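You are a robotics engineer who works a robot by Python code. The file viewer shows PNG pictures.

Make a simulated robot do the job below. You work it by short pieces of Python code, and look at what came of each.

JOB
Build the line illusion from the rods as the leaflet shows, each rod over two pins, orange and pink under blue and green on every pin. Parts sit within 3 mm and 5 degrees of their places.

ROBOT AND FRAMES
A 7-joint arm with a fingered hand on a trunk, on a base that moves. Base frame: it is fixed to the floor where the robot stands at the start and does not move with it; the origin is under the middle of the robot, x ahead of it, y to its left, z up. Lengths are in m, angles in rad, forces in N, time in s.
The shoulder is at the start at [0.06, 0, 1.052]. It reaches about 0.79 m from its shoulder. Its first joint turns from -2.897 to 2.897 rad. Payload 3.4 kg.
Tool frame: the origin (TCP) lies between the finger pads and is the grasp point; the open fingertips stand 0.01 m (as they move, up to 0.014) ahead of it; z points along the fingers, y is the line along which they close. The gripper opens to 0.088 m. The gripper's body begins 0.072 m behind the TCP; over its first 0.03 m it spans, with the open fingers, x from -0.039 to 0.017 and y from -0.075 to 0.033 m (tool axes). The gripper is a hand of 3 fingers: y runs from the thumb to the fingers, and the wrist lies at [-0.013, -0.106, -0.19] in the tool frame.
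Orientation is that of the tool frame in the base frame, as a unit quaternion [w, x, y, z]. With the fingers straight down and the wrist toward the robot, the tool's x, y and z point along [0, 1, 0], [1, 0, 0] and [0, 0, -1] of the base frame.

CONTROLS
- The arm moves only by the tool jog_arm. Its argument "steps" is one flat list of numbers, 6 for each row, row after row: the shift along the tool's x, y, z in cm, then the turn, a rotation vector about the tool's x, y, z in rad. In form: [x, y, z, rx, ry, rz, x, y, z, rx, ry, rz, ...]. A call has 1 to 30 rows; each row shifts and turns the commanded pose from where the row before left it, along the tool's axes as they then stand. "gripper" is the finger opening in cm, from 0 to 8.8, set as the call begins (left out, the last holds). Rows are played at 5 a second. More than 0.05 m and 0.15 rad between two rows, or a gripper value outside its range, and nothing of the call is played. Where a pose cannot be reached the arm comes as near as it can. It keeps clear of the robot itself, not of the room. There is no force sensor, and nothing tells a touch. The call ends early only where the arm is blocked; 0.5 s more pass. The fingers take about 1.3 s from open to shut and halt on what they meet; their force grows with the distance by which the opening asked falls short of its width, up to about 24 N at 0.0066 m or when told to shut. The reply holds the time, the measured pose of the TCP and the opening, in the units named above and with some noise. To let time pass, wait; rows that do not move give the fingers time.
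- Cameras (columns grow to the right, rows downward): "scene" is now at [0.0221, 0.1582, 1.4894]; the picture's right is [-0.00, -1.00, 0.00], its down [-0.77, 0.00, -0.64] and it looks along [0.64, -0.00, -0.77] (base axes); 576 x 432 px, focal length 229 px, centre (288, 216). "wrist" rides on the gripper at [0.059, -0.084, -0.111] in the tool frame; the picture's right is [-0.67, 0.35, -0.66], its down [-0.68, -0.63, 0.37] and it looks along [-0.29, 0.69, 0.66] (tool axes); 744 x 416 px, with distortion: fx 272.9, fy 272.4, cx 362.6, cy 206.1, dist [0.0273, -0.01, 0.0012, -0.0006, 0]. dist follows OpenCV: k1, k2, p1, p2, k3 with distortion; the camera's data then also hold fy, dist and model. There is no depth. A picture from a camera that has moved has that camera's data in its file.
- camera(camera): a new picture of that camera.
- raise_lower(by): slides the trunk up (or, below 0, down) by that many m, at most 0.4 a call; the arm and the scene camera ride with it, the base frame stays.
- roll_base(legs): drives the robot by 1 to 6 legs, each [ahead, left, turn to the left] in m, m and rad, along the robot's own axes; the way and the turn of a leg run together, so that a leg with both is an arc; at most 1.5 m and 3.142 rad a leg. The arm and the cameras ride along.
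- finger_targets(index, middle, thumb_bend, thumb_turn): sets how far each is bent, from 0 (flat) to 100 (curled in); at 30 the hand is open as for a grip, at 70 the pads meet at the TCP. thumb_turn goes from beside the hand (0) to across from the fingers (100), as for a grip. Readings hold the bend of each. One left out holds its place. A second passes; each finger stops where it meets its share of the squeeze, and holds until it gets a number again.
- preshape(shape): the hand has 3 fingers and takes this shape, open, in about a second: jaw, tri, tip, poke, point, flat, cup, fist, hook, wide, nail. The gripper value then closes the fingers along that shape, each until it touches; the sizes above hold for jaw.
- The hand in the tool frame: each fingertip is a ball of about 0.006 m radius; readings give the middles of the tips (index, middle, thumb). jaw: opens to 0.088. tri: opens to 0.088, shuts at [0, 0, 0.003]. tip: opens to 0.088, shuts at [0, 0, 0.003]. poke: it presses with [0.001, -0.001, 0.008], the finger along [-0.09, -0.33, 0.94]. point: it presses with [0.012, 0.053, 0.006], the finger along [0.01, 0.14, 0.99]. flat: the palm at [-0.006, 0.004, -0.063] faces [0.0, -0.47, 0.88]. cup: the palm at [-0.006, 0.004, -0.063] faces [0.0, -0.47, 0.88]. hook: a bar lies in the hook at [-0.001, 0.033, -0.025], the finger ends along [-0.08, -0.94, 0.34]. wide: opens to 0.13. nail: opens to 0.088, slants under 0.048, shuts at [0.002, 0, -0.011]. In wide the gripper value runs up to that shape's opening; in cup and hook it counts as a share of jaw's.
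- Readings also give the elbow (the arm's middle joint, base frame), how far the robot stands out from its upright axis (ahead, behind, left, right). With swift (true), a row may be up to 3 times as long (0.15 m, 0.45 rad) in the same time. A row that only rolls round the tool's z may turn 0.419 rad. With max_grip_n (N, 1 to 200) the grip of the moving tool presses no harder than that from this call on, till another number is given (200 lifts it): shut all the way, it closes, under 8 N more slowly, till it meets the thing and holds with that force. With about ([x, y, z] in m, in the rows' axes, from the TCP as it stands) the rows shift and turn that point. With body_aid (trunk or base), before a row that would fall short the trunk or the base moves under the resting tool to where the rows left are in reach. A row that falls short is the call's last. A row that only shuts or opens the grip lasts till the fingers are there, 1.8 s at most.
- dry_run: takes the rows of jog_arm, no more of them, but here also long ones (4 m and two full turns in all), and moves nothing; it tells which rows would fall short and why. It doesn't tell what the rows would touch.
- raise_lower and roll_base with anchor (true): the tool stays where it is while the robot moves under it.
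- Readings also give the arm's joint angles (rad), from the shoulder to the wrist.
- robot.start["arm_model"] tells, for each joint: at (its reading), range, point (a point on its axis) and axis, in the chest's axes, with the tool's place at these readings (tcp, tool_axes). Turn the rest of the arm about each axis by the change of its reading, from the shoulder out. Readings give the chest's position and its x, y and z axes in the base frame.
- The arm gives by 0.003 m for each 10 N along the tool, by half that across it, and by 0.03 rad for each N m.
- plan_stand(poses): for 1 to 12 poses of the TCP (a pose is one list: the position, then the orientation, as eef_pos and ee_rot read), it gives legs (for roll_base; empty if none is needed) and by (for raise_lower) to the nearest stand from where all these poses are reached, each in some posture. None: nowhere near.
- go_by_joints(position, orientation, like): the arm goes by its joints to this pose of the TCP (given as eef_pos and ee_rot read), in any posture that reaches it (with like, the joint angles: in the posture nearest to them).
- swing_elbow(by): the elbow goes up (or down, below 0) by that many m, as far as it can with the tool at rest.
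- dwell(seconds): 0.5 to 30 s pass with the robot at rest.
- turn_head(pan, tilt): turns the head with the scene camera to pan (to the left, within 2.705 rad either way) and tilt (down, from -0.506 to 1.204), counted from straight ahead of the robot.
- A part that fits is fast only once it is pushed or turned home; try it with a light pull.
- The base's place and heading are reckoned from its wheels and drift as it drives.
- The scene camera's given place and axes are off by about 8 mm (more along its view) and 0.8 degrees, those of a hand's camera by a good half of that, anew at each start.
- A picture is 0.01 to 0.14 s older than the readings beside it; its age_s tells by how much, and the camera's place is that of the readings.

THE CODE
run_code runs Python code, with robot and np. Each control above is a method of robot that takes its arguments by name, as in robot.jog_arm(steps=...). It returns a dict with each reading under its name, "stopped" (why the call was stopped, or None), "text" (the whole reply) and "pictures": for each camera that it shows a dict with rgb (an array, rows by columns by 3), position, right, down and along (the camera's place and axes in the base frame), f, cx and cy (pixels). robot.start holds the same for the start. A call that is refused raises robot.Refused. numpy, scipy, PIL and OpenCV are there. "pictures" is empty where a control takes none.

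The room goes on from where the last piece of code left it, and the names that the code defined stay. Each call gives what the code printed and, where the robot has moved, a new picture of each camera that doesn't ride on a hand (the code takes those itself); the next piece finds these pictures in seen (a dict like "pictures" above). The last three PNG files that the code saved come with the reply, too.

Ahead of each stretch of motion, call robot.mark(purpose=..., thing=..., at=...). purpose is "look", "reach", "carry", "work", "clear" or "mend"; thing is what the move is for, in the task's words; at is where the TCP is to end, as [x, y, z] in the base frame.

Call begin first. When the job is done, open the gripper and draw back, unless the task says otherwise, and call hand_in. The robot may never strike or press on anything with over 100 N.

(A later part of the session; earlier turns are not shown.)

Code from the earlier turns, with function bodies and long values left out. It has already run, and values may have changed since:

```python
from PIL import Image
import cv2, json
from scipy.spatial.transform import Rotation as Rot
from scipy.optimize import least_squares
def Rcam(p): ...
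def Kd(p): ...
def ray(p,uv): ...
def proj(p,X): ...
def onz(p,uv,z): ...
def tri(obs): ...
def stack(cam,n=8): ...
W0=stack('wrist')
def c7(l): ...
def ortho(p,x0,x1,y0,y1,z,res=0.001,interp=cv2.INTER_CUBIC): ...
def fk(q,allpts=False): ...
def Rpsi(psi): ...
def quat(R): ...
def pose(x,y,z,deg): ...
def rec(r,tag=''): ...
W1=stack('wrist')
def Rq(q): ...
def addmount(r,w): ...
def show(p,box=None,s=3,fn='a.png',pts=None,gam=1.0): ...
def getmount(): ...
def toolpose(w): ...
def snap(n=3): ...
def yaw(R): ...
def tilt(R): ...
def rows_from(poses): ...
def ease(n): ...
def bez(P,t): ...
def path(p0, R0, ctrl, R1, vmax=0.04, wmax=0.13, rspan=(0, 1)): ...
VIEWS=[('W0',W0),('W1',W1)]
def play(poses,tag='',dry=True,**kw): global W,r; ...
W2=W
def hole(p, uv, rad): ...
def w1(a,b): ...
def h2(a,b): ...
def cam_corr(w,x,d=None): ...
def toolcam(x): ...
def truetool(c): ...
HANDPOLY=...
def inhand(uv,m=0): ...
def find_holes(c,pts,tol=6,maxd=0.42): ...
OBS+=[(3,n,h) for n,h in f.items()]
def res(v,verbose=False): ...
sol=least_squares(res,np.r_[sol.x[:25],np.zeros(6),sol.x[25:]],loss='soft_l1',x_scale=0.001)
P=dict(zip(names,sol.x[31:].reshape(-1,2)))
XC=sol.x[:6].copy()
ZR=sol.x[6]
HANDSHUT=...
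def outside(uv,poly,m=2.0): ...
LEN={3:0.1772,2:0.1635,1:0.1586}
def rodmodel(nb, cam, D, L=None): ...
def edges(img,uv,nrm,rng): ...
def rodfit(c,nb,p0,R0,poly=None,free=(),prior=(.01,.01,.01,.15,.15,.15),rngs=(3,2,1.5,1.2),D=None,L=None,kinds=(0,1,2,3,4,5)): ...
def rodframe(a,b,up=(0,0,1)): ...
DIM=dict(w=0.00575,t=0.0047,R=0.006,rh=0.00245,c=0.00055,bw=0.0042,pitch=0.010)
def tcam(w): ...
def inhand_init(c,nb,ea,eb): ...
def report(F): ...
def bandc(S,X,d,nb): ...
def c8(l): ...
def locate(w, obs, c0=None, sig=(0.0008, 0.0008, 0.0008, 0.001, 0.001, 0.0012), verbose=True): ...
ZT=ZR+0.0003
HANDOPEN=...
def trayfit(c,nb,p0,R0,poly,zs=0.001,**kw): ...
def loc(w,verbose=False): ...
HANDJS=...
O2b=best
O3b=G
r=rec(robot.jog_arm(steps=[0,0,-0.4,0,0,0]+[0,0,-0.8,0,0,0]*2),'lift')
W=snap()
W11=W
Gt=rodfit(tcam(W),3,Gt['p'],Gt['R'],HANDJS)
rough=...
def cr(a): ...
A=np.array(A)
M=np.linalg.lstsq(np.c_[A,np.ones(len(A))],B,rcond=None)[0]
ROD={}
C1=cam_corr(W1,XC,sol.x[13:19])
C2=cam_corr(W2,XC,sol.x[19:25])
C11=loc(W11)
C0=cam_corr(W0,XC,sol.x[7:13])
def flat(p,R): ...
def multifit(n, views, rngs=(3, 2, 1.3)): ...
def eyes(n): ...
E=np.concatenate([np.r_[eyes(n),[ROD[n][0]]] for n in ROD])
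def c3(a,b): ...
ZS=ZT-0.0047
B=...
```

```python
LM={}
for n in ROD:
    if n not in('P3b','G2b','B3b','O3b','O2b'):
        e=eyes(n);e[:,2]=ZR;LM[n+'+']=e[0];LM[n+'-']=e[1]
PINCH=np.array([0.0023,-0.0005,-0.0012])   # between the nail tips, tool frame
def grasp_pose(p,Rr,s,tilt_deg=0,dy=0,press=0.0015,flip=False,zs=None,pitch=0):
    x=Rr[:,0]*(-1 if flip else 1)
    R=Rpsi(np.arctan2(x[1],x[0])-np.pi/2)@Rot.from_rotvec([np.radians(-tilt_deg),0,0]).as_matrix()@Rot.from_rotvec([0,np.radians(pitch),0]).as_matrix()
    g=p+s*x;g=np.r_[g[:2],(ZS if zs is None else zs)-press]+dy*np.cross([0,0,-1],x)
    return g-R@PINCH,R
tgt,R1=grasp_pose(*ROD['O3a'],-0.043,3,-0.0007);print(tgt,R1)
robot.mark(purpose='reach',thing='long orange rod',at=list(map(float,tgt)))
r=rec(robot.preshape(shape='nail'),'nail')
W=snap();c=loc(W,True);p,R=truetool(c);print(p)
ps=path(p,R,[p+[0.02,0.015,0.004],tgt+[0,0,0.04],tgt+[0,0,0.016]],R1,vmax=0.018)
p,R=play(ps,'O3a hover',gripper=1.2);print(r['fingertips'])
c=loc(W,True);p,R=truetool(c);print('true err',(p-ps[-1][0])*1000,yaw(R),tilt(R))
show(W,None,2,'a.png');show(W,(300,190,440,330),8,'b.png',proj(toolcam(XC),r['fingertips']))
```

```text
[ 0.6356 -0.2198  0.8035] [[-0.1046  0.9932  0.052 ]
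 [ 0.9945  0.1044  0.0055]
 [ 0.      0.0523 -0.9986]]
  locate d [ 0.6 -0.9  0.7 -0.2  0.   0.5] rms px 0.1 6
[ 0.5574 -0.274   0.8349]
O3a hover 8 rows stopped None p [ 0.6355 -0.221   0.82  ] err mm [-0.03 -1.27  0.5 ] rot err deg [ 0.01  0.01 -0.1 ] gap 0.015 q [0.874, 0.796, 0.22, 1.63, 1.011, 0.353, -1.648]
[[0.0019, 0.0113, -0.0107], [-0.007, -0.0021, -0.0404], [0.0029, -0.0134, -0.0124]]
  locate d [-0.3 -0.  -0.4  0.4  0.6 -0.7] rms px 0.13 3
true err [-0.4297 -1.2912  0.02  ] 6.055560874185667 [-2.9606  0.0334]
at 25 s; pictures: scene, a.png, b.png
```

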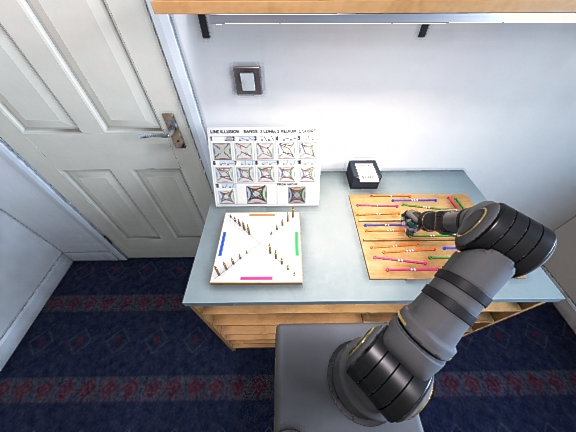

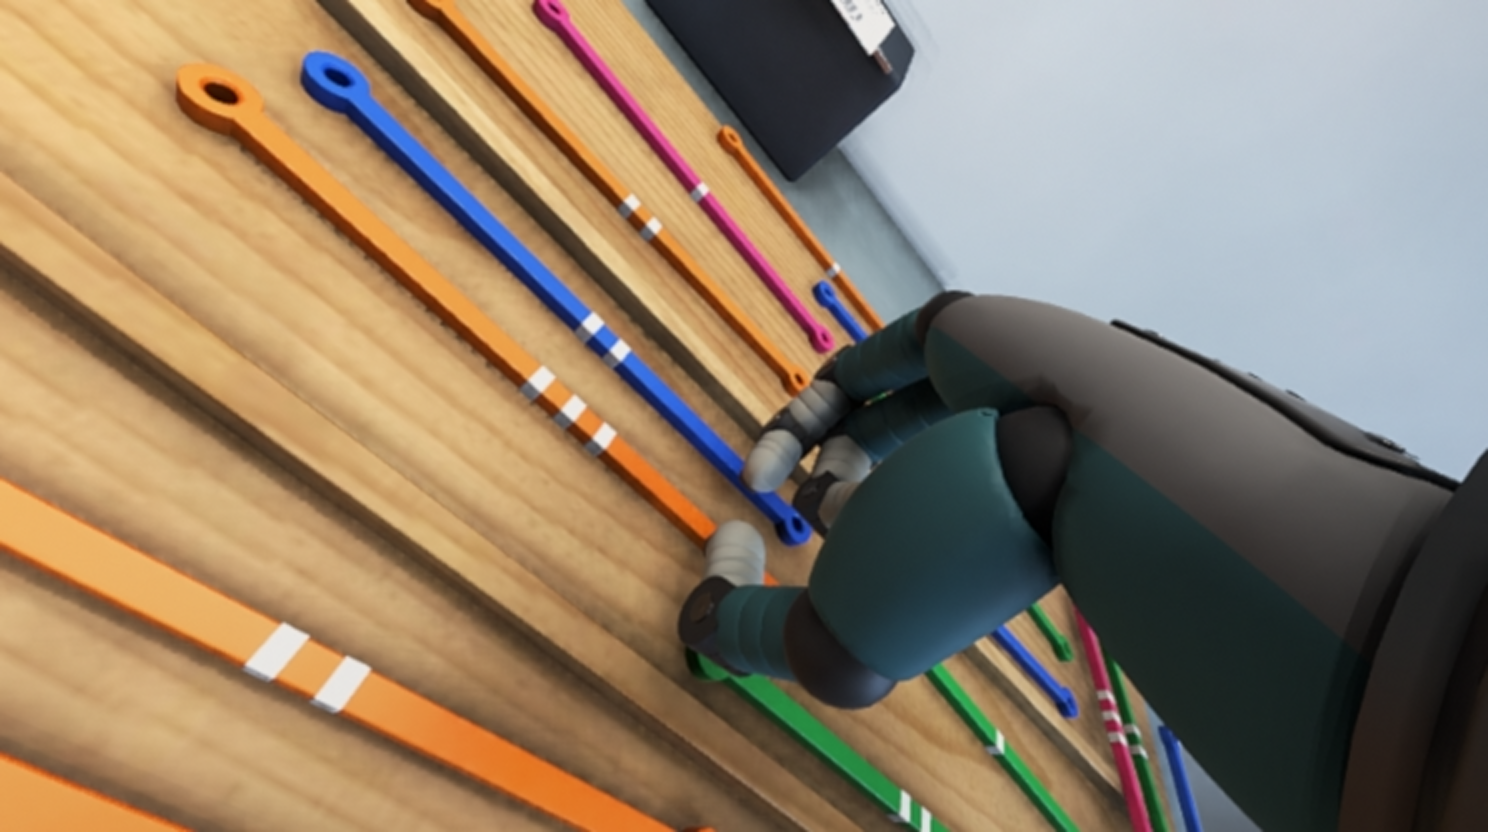

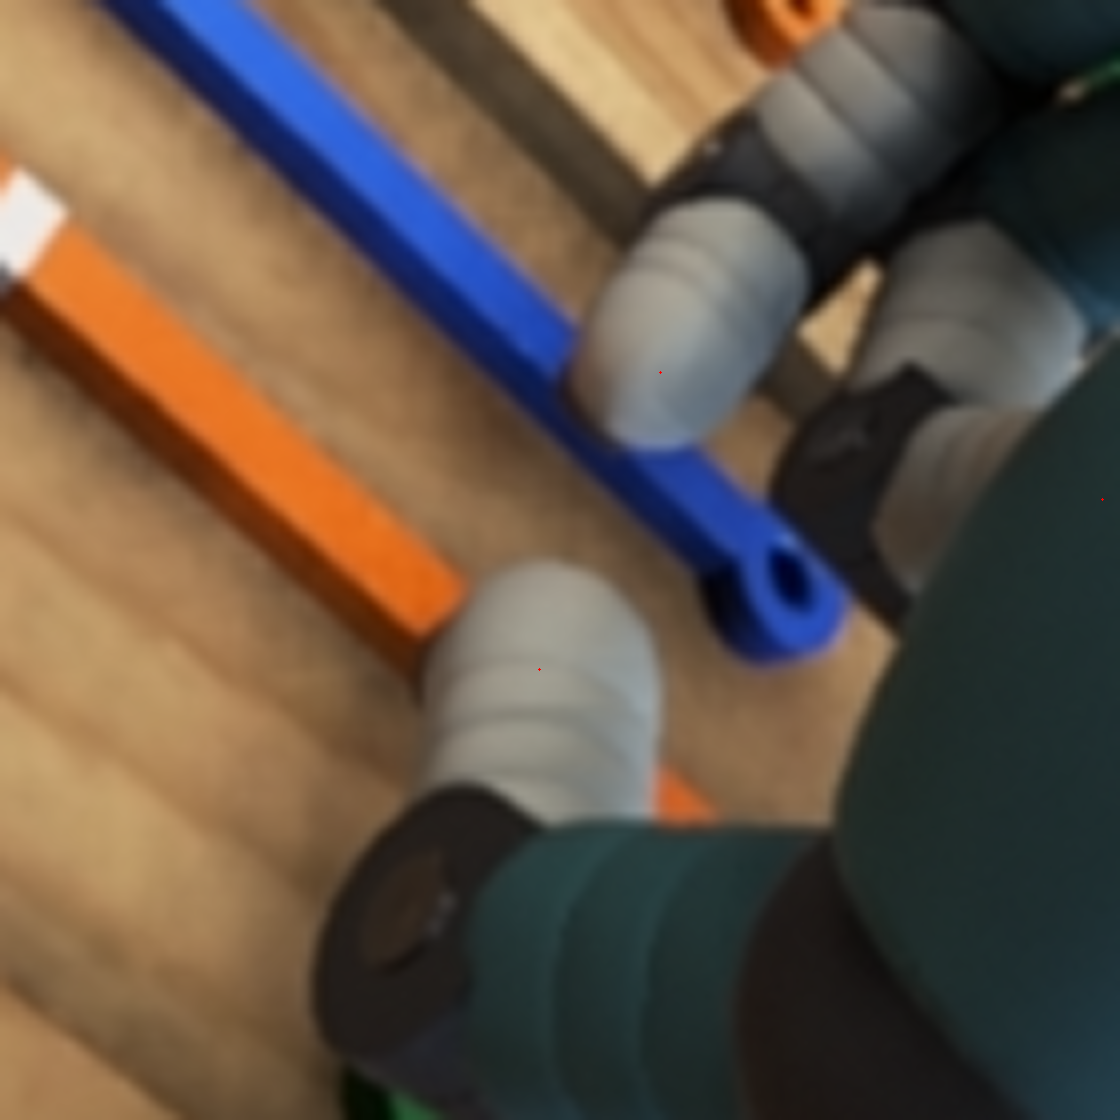

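```python
G=trayfit(c,3,*ROD['O3a'],HANDPOLY.astype(np.float32));report(G)
tgt,R1=grasp_pose(G['p'],G['R'],-0.043,3,-0.0007,zs=G['p'][2]-0.0047)
print('G2a+',R1.T@(LM['G2a+']-tgt),'B2a',R1.T@(ROD['B2a'][0]-tgt))
ps=path(p,R,[tgt+[0,0,0.01],tgt],R1,vmax=0.008)
p,R=play(ps,'O3a down');print(r['fingertips'])
c=loc(W,True);p,R=truetool(c);print('true err',(p-ps[-1][0])*1000,yaw(R),tilt(R))
Gt=rodfit(tcam(W),3,R.T@(G['p']-p),R.T@G['R'],HANDPOLY.astype(np.float32));report(Gt)
show(W,(300,190,440,350),8,'b.png',Gt['uv'])
```

```text
mid [ 631.   -174.61  810.93] eyes [[621.8, -86.5, 810.9], [640.2, -262.7, 810.9]] yaw 95.97 pitch(+end down) 0.01 roll -1.8 med 0.12 n 125 inl 0.96
G2a+ [-0.0177 -0.0245 -0.0083] B2a [ 0.0507  0.0262 -0.006 ]
O3a down 3 rows stopped None p [ 0.6352 -0.2198  0.8046] err mm [-0.37 -0.14  1.07] rot err deg [-0.14 -0.    0.23] gap 0.0125 q [0.899, 0.841, 0.262, 1.623, 1.037, 0.309, -1.702]
[[0.0017, 0.0121, -0.0099], [-0.007, -0.0021, -0.0404], [0.0023, -0.0127, -0.0106]]
  locate d [ 1.1  0.4  0.1  0.1  0.  -0. ] rms px 0.12 2
true err [0.7628 0.2712 1.1344] 5.733327777087546 [-3.1359  0.0123]
mid [44.64 -0.97 -6.94] eyes [[133.2, -1.4, -6.8], [-44.0, -0.6, -7.1]] yaw -0.25 pitch(+end down) 0.10 roll -1.4 med 0.11 n 117 inl 0.97
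at 26 s; pictures: scene, b.png
```

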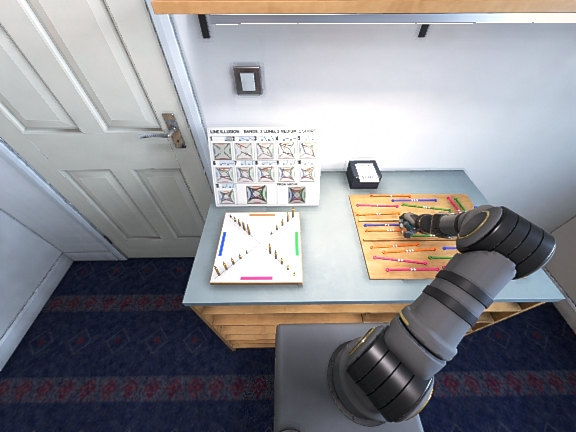

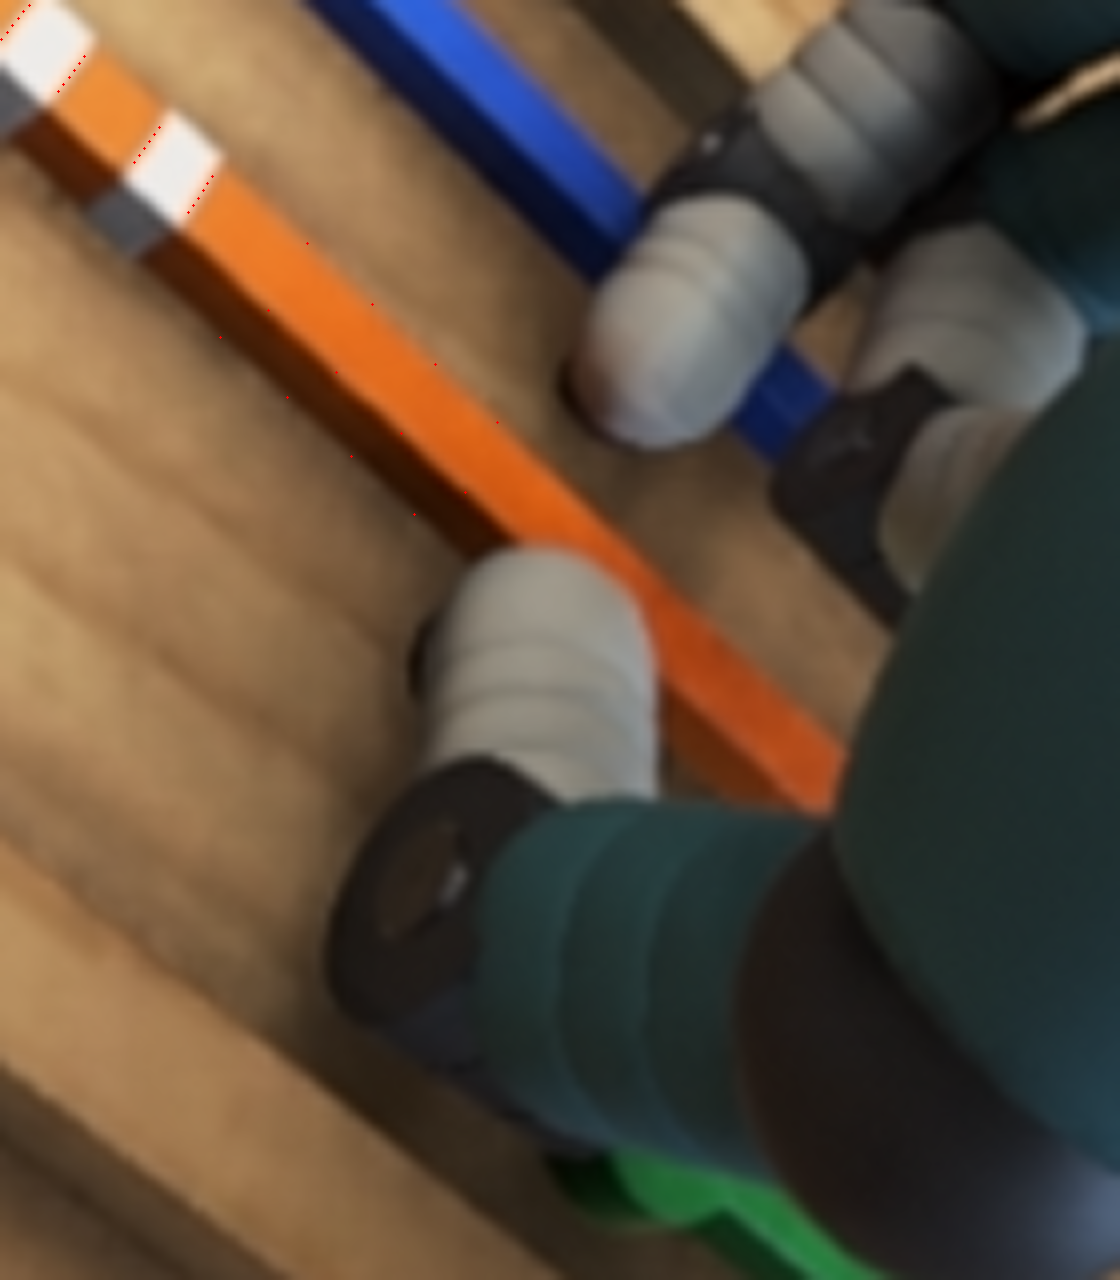

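```python
r=rec(robot.jog_arm(steps=[0,0,0.1,0,0,0]+[0]*12,gripper=0,max_grip_n=5),'shut');print(r['finger_gap'],r['fingertips'])
W=snap();addmount(r,W);VIEWS.append(('shut',W))
Gt=rodfit(tcam(W),3,Gt['p'],Gt['R'],HANDSHUT);report(Gt)
show(W,(300,190,440,350),8,'b.png',Gt['uv'])
robot.mark(purpose='carry',thing='long orange rod',at=[0.58,0.30,0.83])
r=rec(robot.jog_arm(steps=[0,0,-0.4,0,0,0]+[0,0,-0.8,0,0,0]*3),'lift');print(r['finger_gap'],r['fingertips'])
W=snap();addmount(r,W);VIEWS.append(('lift',W))
show(W,None,2,'a.png',Gt['uv'])
```

```text
0.0035 [[0.0023, 0.0061, -0.0112], [-0.0077, -0.0033, -0.0431], [0.0021, -0.0084, -0.0121]]
mid [45.18 -0.51 -7.32] eyes [[133.7, -3.1, -7.3], [-43.4, 2.1, -7.4]] yaw -1.67 pitch(+end down) 0.04 roll -1.4 med 0.10 n 115 inl 0.99
0.0024 [[0.004, 0.006, -0.0116], [-0.0069, -0.0027, -0.0479], [0.0021, -0.0084, -0.0121]]
at 29 s; pictures: scene, b.png, a.png
```

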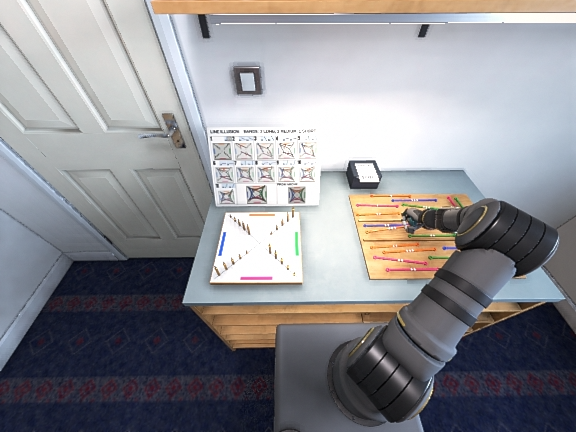

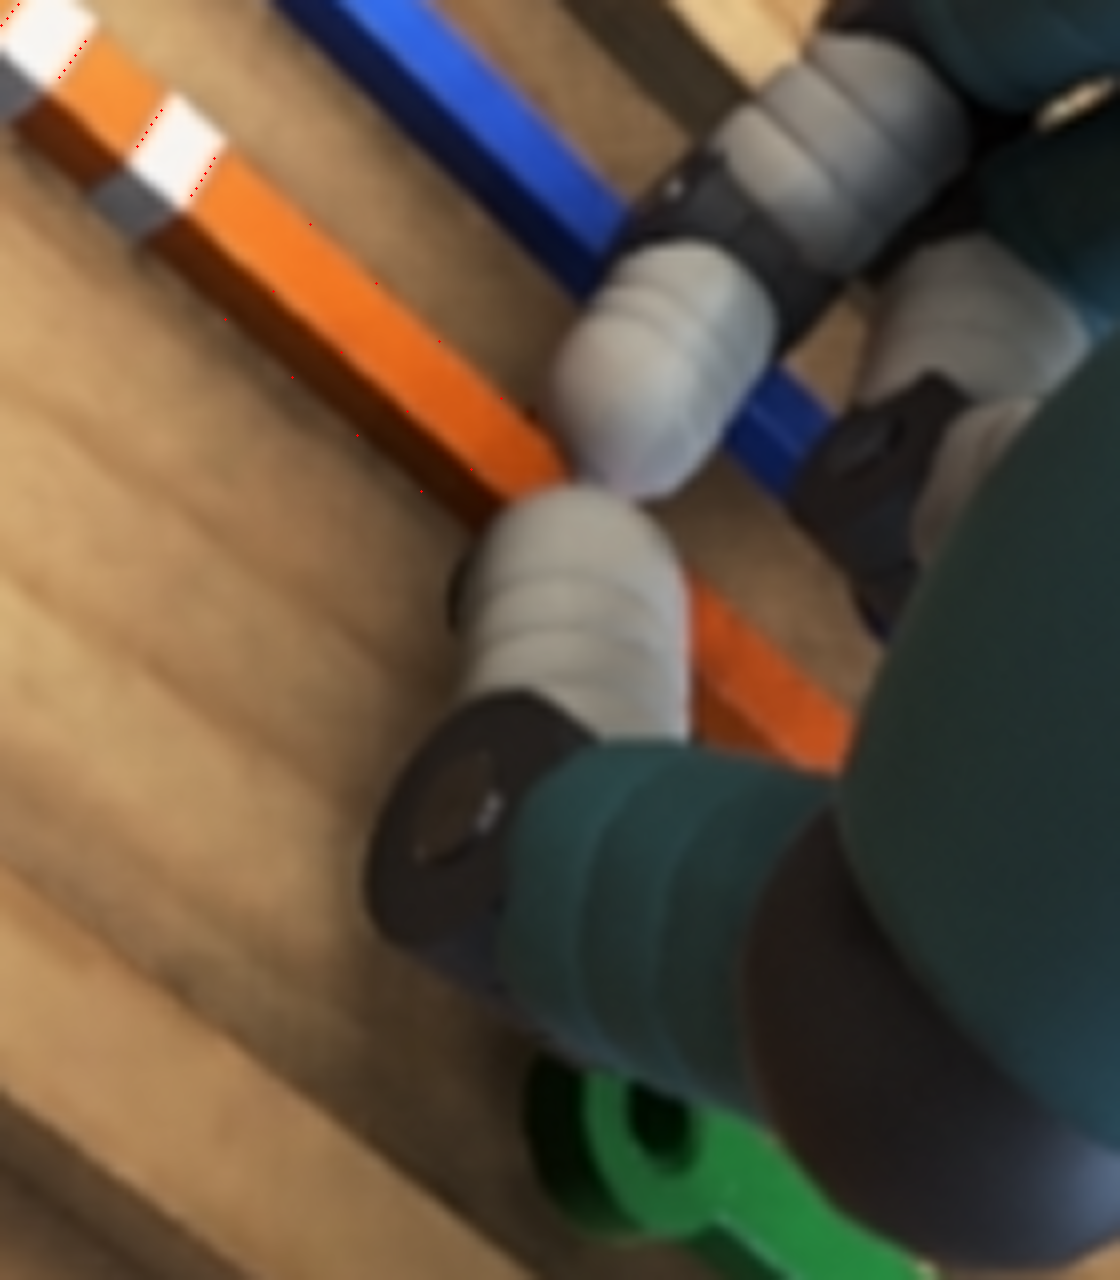

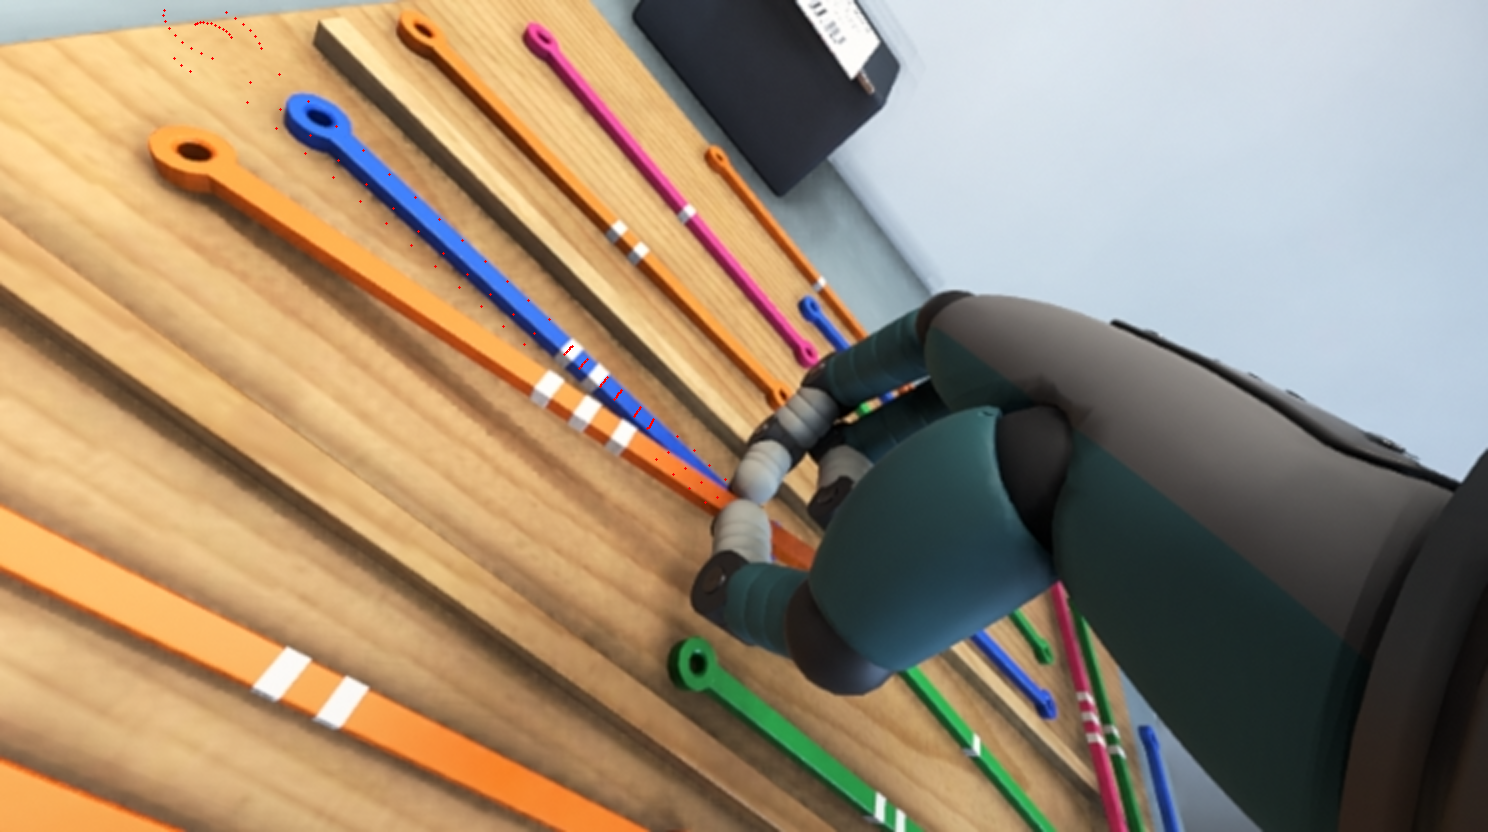

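```python
GRIPPT=np.array([0.0023,-0.0005,-0.0066])
def hand_search(w,nb,cx,poly=None,pitches=np.arange(-16,25,2.0),yaws=(-5,-2,1),top=3):
    # coarse search over the swing about the pinch, then the edge fit
    poly=HANDSHUT if poly is None else poly
    c=tcam(w);img=c['rgb'];cand=[]
    Pt,T,K=rodmodel(nb,np.array([0.06-cx,0.08,0.1]),DIM)
    gx=cv2.Sobel(cv2.GaussianBlur(img,(0,0),1.2),cv2.CV_32F,1,0);gy=cv2.Sobel(cv2.GaussianBlur(img,(0,0),1.2),cv2.CV_32F,0,1)
    msk=np.ones(img.shape[:2],np.uint8);cv2.fillPoly(msk,[poly.astype(np.int32)],0)
    wk=np.where(K>=2,1.5,1.0)
    for pi in np.arange(pitches[0],pitches[-1]+.01,0.5):
      for ya in np.arange(yaws[0],yaws[-1]+.01,0.75):
        R=Rot.from_euler('zy',[ya,-pi],degrees=True).as_matrix()@np.diag([1.,-1,-1])
        for dz in(-0.0008,0.0004,0.0016):
          for dx in(-0.0015,0,0.0015):
            p=GRIPPT+[0,0,dz]+R[:,0]*(cx-GRIPPT[0]+dx);X=Pt@R.T+p
            Xc=(np.r_[X,X+T@R.T*1e-4]-c['position'])@Rcam(c);q=Xc[:,:2]/Xc[:,2:];r2=(q**2).sum(1)[:,None];q=q*(1+0.0273*r2-0.01*r2*r2)*272.7+[362.6,206.1]
            uv=q[:len(X)];t=q[len(X):]-uv;t/=np.linalg.norm(t,axis=1)[:,None]
            i=np.round(uv).astype(int);ok=(i[:,0]>=0)&(i[:,0]<744)&(i[:,1]>=0)&(i[:,1]<416);i=i[ok];t=t[ok]
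            g=np.linalg.norm(-gx[i[:,1],i[:,0]]*t[:,1:]+gy[i[:,1],i[:,0]]*t[:,:1],axis=1)
            cand.append(((np.sqrt(np.minimum(g,200))*msk[i[:,1],i[:,0]]*wk[ok]).sum(),p,R))
    cand.sort(key=lambda x:-x[0]);best=None
    for sc,p,R in cand[:top]:
        F=rodfit(c,nb,p,R,poly,prior=(.003,.001,.001,.05,.05,.05));F=rodfit(c,nb,F['p'],F['R'],poly,rngs=(1.5,1.2),prior=(.003,.002,.002,.05,.05,.05))
        F['score']=F['inl']*F['n']
        if best is None or F['score']>best['score']: best=F
    x=best['R'][:,0];best['at_pinch']=best['p']+x*(GRIPPT[0]-best['p'][0])/x[0]
    return best
Gt=hand_search(W,3,0.045);report(Gt);print(Gt['at_pinch'])
c=loc(W,True);p,R=truetool(c);print(p,Gt['eyes']@R.T+p)
show(W,(60,50,460,360),4,'a.png',Gt['uv'])
```

```text
mid [44.92 -1.9   2.26] eyes [[132.0, -7.5, 17.7], [-42.1, 3.7, -13.2]] yaw -3.70 pitch(+end down) 10.02 roll 2.5 med 0.09 n 121 inl 0.99
[ 0.0023  0.0009 -0.0053]
  locate d [ 0.4  0.7 -0.   0.5  0.2  0.1] rms px 0.22 4
[ 0.6345 -0.2183  0.8299] [[ 0.6148 -0.0876  0.8119]
 [ 0.6417 -0.2599  0.8432]]
at 29 s; pictures: a.png
```

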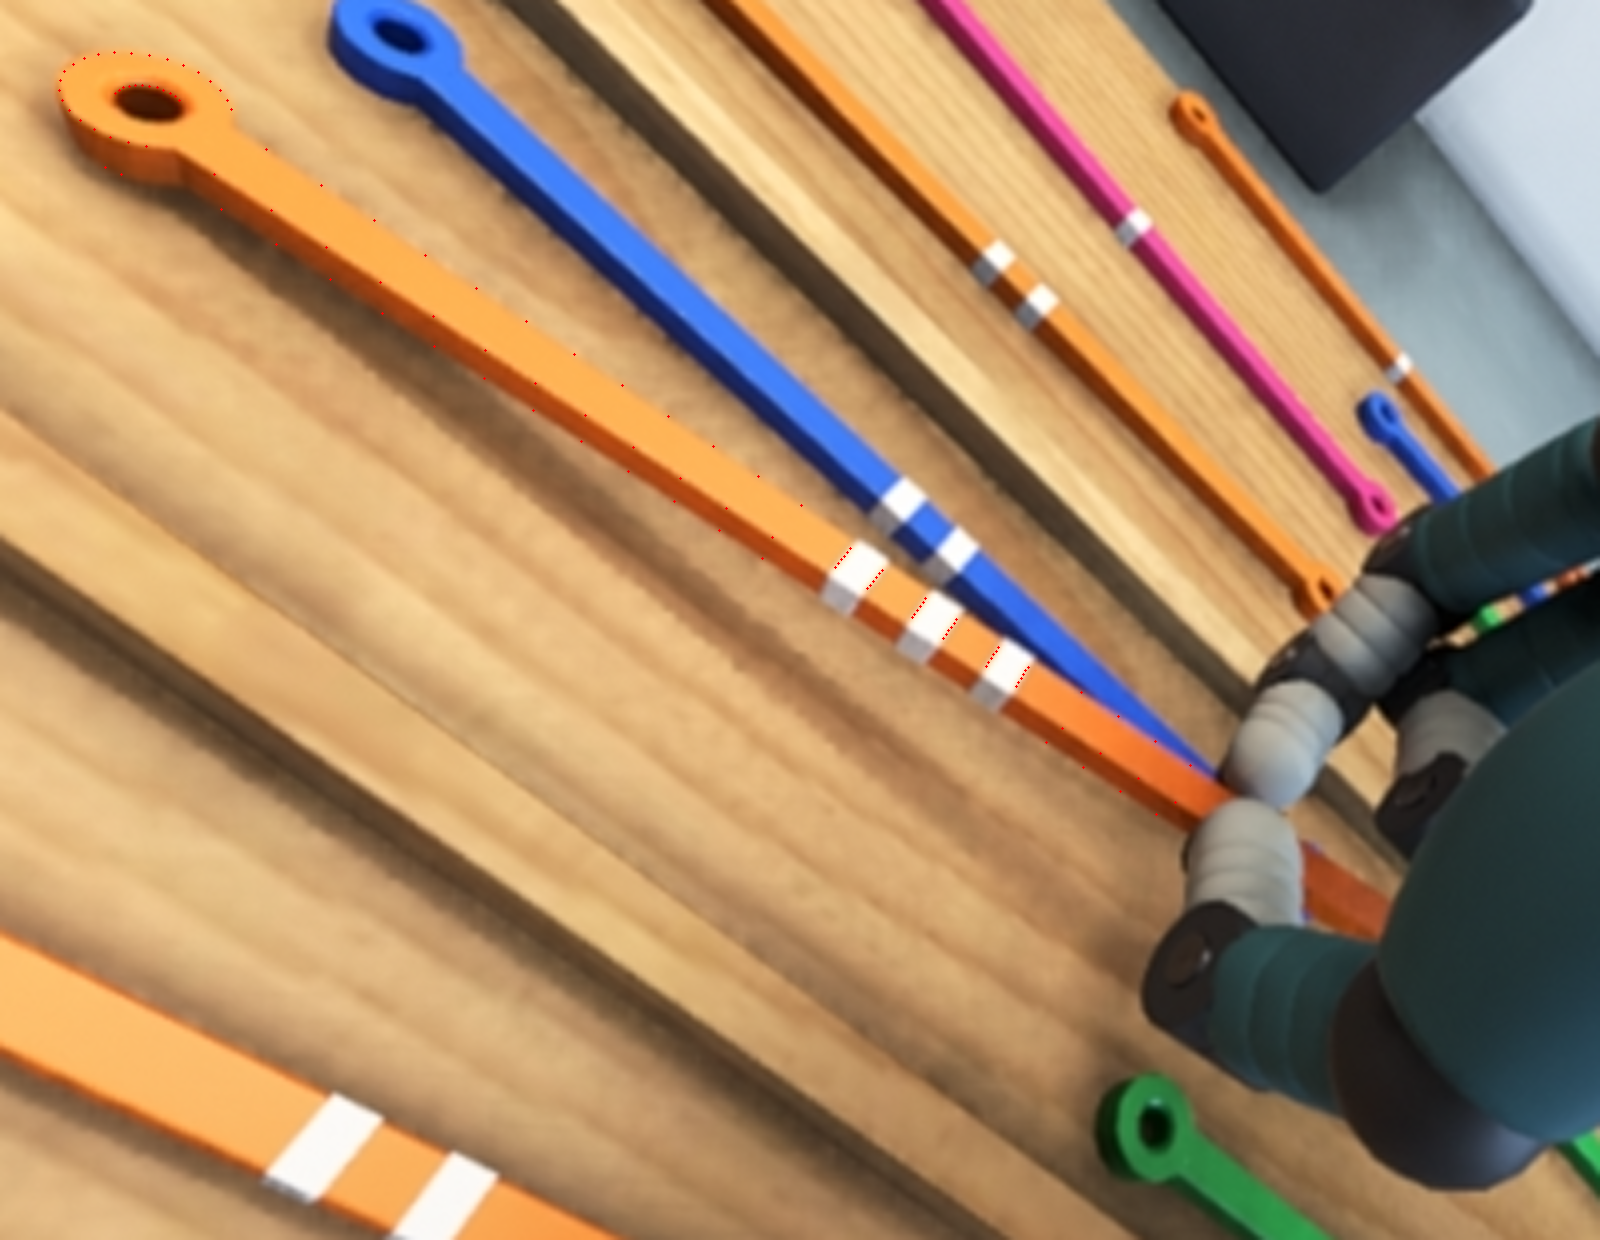

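```python
r=rec(robot.jog_arm(steps=[0]*6+[0,0,-0.5,0,0,0]+[0,0,-0.8,0,0,0]*2,gripper=0,max_grip_n=10),'lift');print(r['finger_gap'],r['fingertips'])
W=snap();addmount(r,W);VIEWS.append(('lift',W))
Gt=hand_search(W,3,0.045);report(Gt);print(Gt['at_pinch'])
c=loc(W,True);p,R=truetool(c);print(p,Gt['eyes']@R.T+p)
show(W,None,2,'a.png',Gt['uv'])
```

```text
0.0001 [[0.0033, 0.0065, -0.0096], [-0.0069, -0.002, -0.0496], [0.0032, -0.0077, -0.0116]]
mid [45.02 -3.67  4.48] eyes [[131.0, -13.0, 23.6], [-41.0, 5.6, -14.7]] yaw -6.18 pitch(+end down) 12.49 roll -1.7 med 0.09 n 121 inl 0.93
[ 0.0023  0.001  -0.005 ]
  locate d [ 0.2  0.3 -1.3 -0.2  0.3  0.7] rms px 0.08 6
[ 0.6334 -0.2193  0.8515] [[ 0.6086 -0.0901  0.8272]
 [ 0.6423 -0.2596  0.8665]]
at 30 s; pictures: scene, a.png
```

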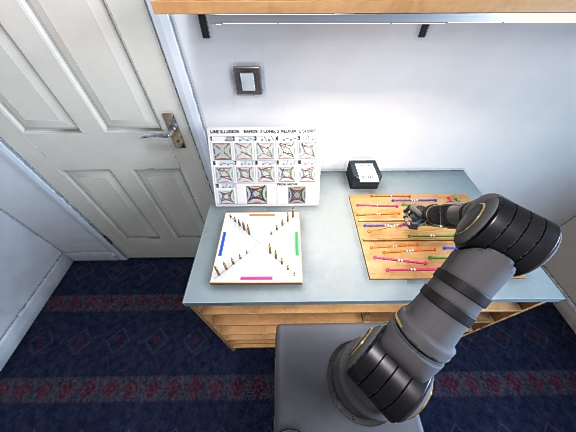

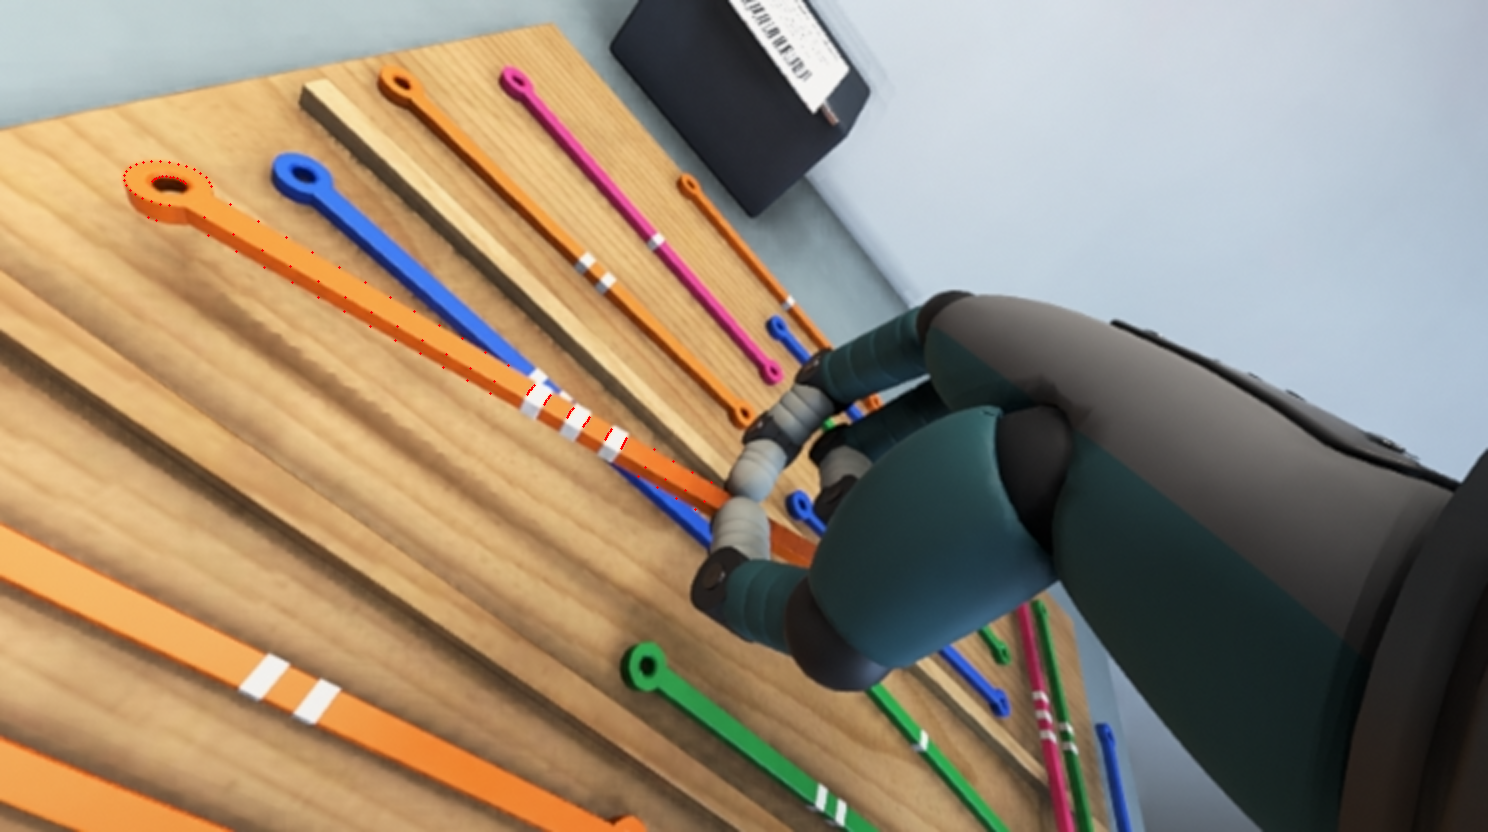

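```python
BOARD=dict(x=0.521,y=0.294,th=np.radians(6.4),z=0.814,r0=0.056,dr=0.028,h0=0.004,dh=0.010,hp=0.014)
ARM={'NW':45,'SW':135,'SE':225,'NE':315}
def pinxy(a,lev,B=None):
    B=B or BOARD;k=(4-lev) if a in('NW','SE') else lev;an=B['th']+np.radians(ARM[a]);rr=B['r0']+k*B['dr']
    return np.array([B['x']+rr*np.cos(an),B['y']+rr*np.sin(an)])
ENDS={'O':('NW','NE'),'P':('SW','SE'),'B':('SW','NW'),'G':('SE','NE')}   # (+ end, - end)
def rodgoal(col,lev,ztop,flip=False):
    a,b=[np.r_[pinxy(e,lev),ztop] for e in ENDS[col]]
    return rodframe(b,a) if flip else rodframe(a,b)
def toolfor(G,pr,Rr,roll=0):
    x=G['R'][:,0];y=np.cross([0,0,-1],x);y/=np.linalg.norm(y);Rt=np.c_[x,y,np.cross(x,y)]
    R=Rr@Rot.from_rotvec([np.radians(roll),0,0]).as_matrix()@Rt.T
    return pr-R@G['p'],R
tgt,R1=toolfor(Gt,*rodgoal('O',0,0.905));print(tgt,yaw(R1),tilt(R1))
ps=path(p,R,[p+[-0.01,0.02,0.07],np.r_[0.57,0.05,0.93],tgt+[0,-0.05,0.01],tgt],R1,vmax=0.04,rspan=(0,0.9))
print(len(ps),robot.dry_run(steps=rows_from(ps))['text'])
```

```text
[0.5786 0.3003 0.8996] -26.1979028802521 [ 1.3289 12.4236]
18 every row is in reach
fingertips at the last pose, as now bent (base frame): [[0.587, 0.299, 0.911], [0.572, 0.285, 0.946], [0.574, 0.304, 0.912]]
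at 30 s; pictures: scene
```

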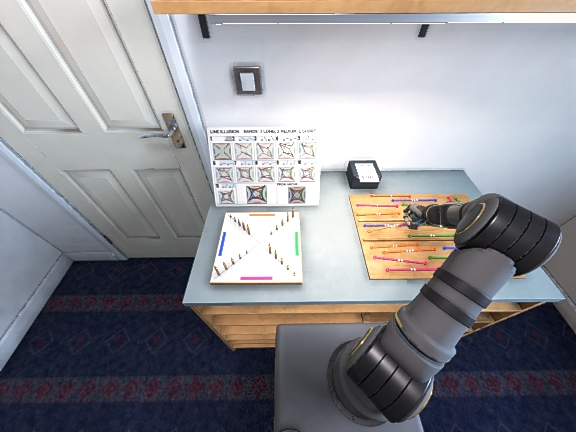

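```python
def lowest_over_board(ps,G):
    m=9
    for (p,R) in ps:
        X=np.linspace(G['eyes'][0],G['eyes'][1],12)@R.T+p
        k=np.hypot(X[:,0]-BOARD['x'],X[:,1]-BOARD['y'])<0.2
        if k.any(): m=min(m,X[k,2].min()-0.005)
    return m
print(lowest_over_board(ps,Gt))
robot.mark(purpose='carry',thing='long orange rod',at=[0.58,0.30,0.82])
p,R=play(ps,'O3 over board');WB1=W
Gt=hand_search(W,3,0.045);report(Gt);print(Gt['at_pinch'])
show(W,None,2,'a.png',Gt['uv'])
```

```text
0.9
O3 over board 17 rows stopped None p [0.5795 0.3026 0.9018] err mm [0.86 2.26 2.23] rot err deg [0.14 0.04 0.12] gap 0.0002 q [-1.45, 0.909, -1.098, 1.684, 0.454, 0.555, 1.045]
mid [39.25  8.59 22.64] eyes [[124.1, 3.0, 47.6], [-45.6, 14.2, -2.3]] yaw -3.80 pitch(+end down) 16.35 roll 6.7 med 0.34 n 91 inl 0.59
[0.0023 0.011  0.0118]
at 35 s; pictures: scene, a.png
```

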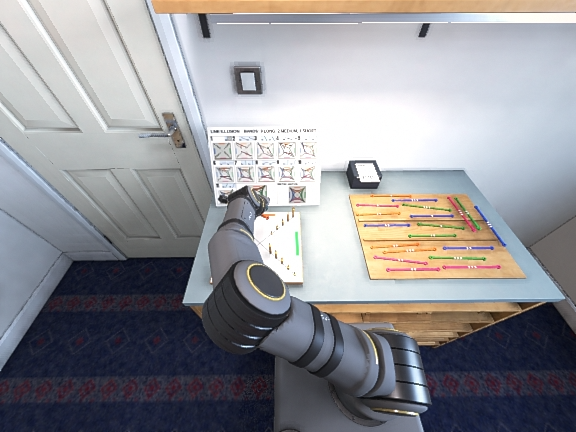

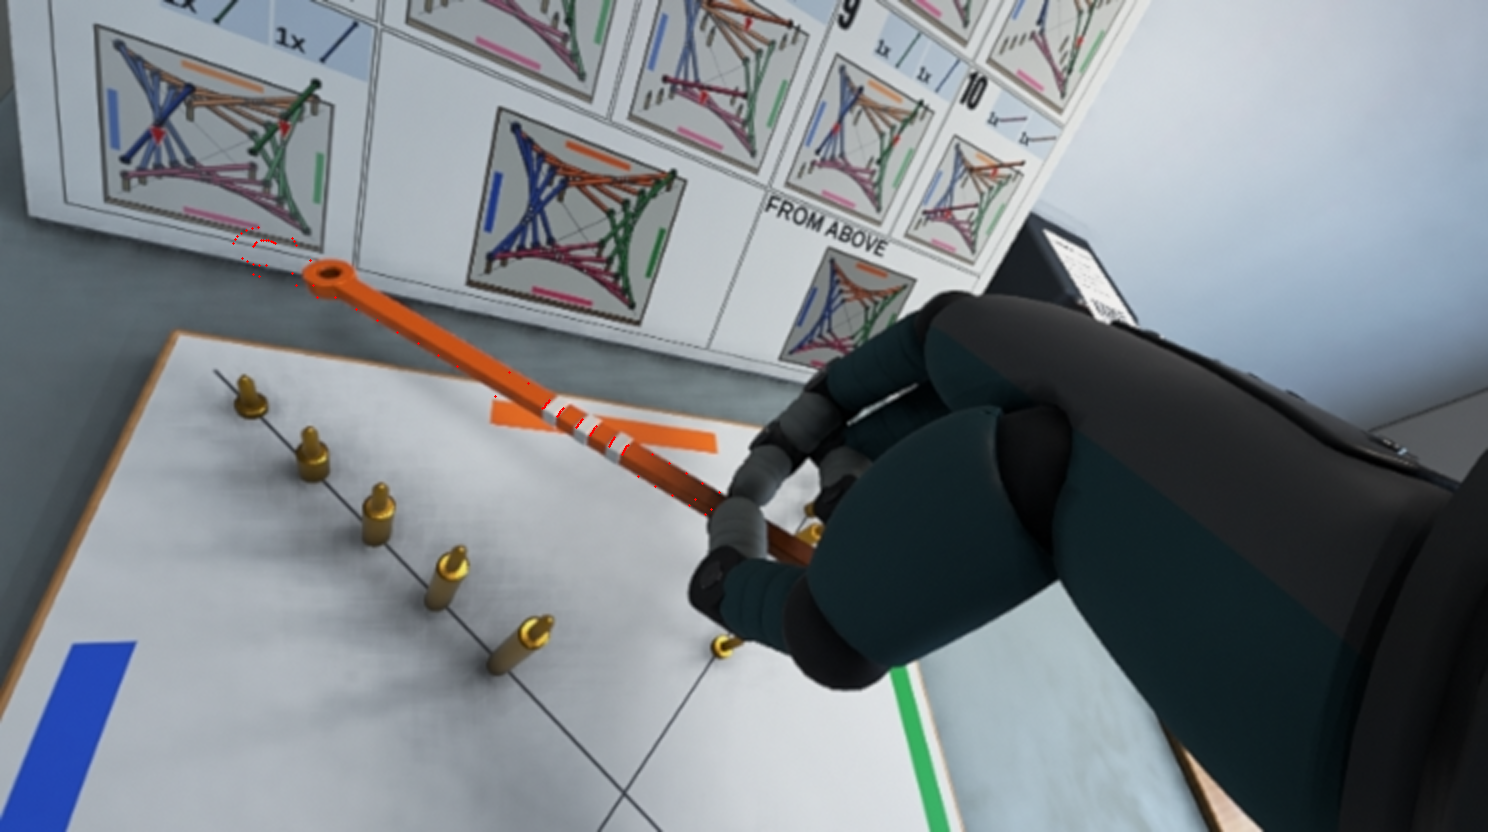

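```python
print(r['fingertips'])
c=tcam(W);ra=ray(c,[h2(330,274)])[0];rb=ray(c,[h2(586,426)])[0];C=c['position']
def f(v):
    a,b=C+ra*v[0],C+rb*v[1];x=(a-b)/np.linalg.norm(a-b);g=b-x*0.043
    return np.r_[(np.linalg.norm(a-b)-LEN[3]/2)*10,g-GRIPPT]
v=least_squares(f,[0.2,0.15]).x;a,b=C+ra*v[0],C+rb*v[1];print(a,b,f(v))
Gt=rodfit(c,3,*rodframe(a,2*b-a,(0,0,-1)),HANDSHUT,prior=(.01,.01,.01,.5,.15,.15));Gt=rodfit(c,3,Gt['p'],Gt['R'],HANDSHUT,prior=(.01,.01,.01,.5,.15,.15));report(Gt)
p,R=truetool(cam_corr(W,XC));print(Gt['eyes']@R.T+p)
show(W,(140,110,440,330),5,'a.png',Gt['uv'],gam=0.7)
show(W,(90,170,400,360),5,'b.png',gam=0.7)
```

```text
[[0.0034, 0.0053, -0.0099], [-0.0069, -0.002, -0.0496], [0.0032, -0.0077, -0.0116]]
[0.1163 0.0161 0.0605] [0.0406 0.0042 0.0161] [-0.      0.0015 -0.0011  0.0012]
mid [40.03  6.48 18.06] eyes [[117.0, 16.6, 60.8], [-36.9, -3.6, -24.7]] yaw 7.47 pitch(+end down) 28.88 roll 4.8 med 0.11 n 119 inl 0.94
[[0.6499 0.4098 0.8672]
 [0.5583 0.2669 0.9181]]
at 35 s; pictures: a.png, b.png
```

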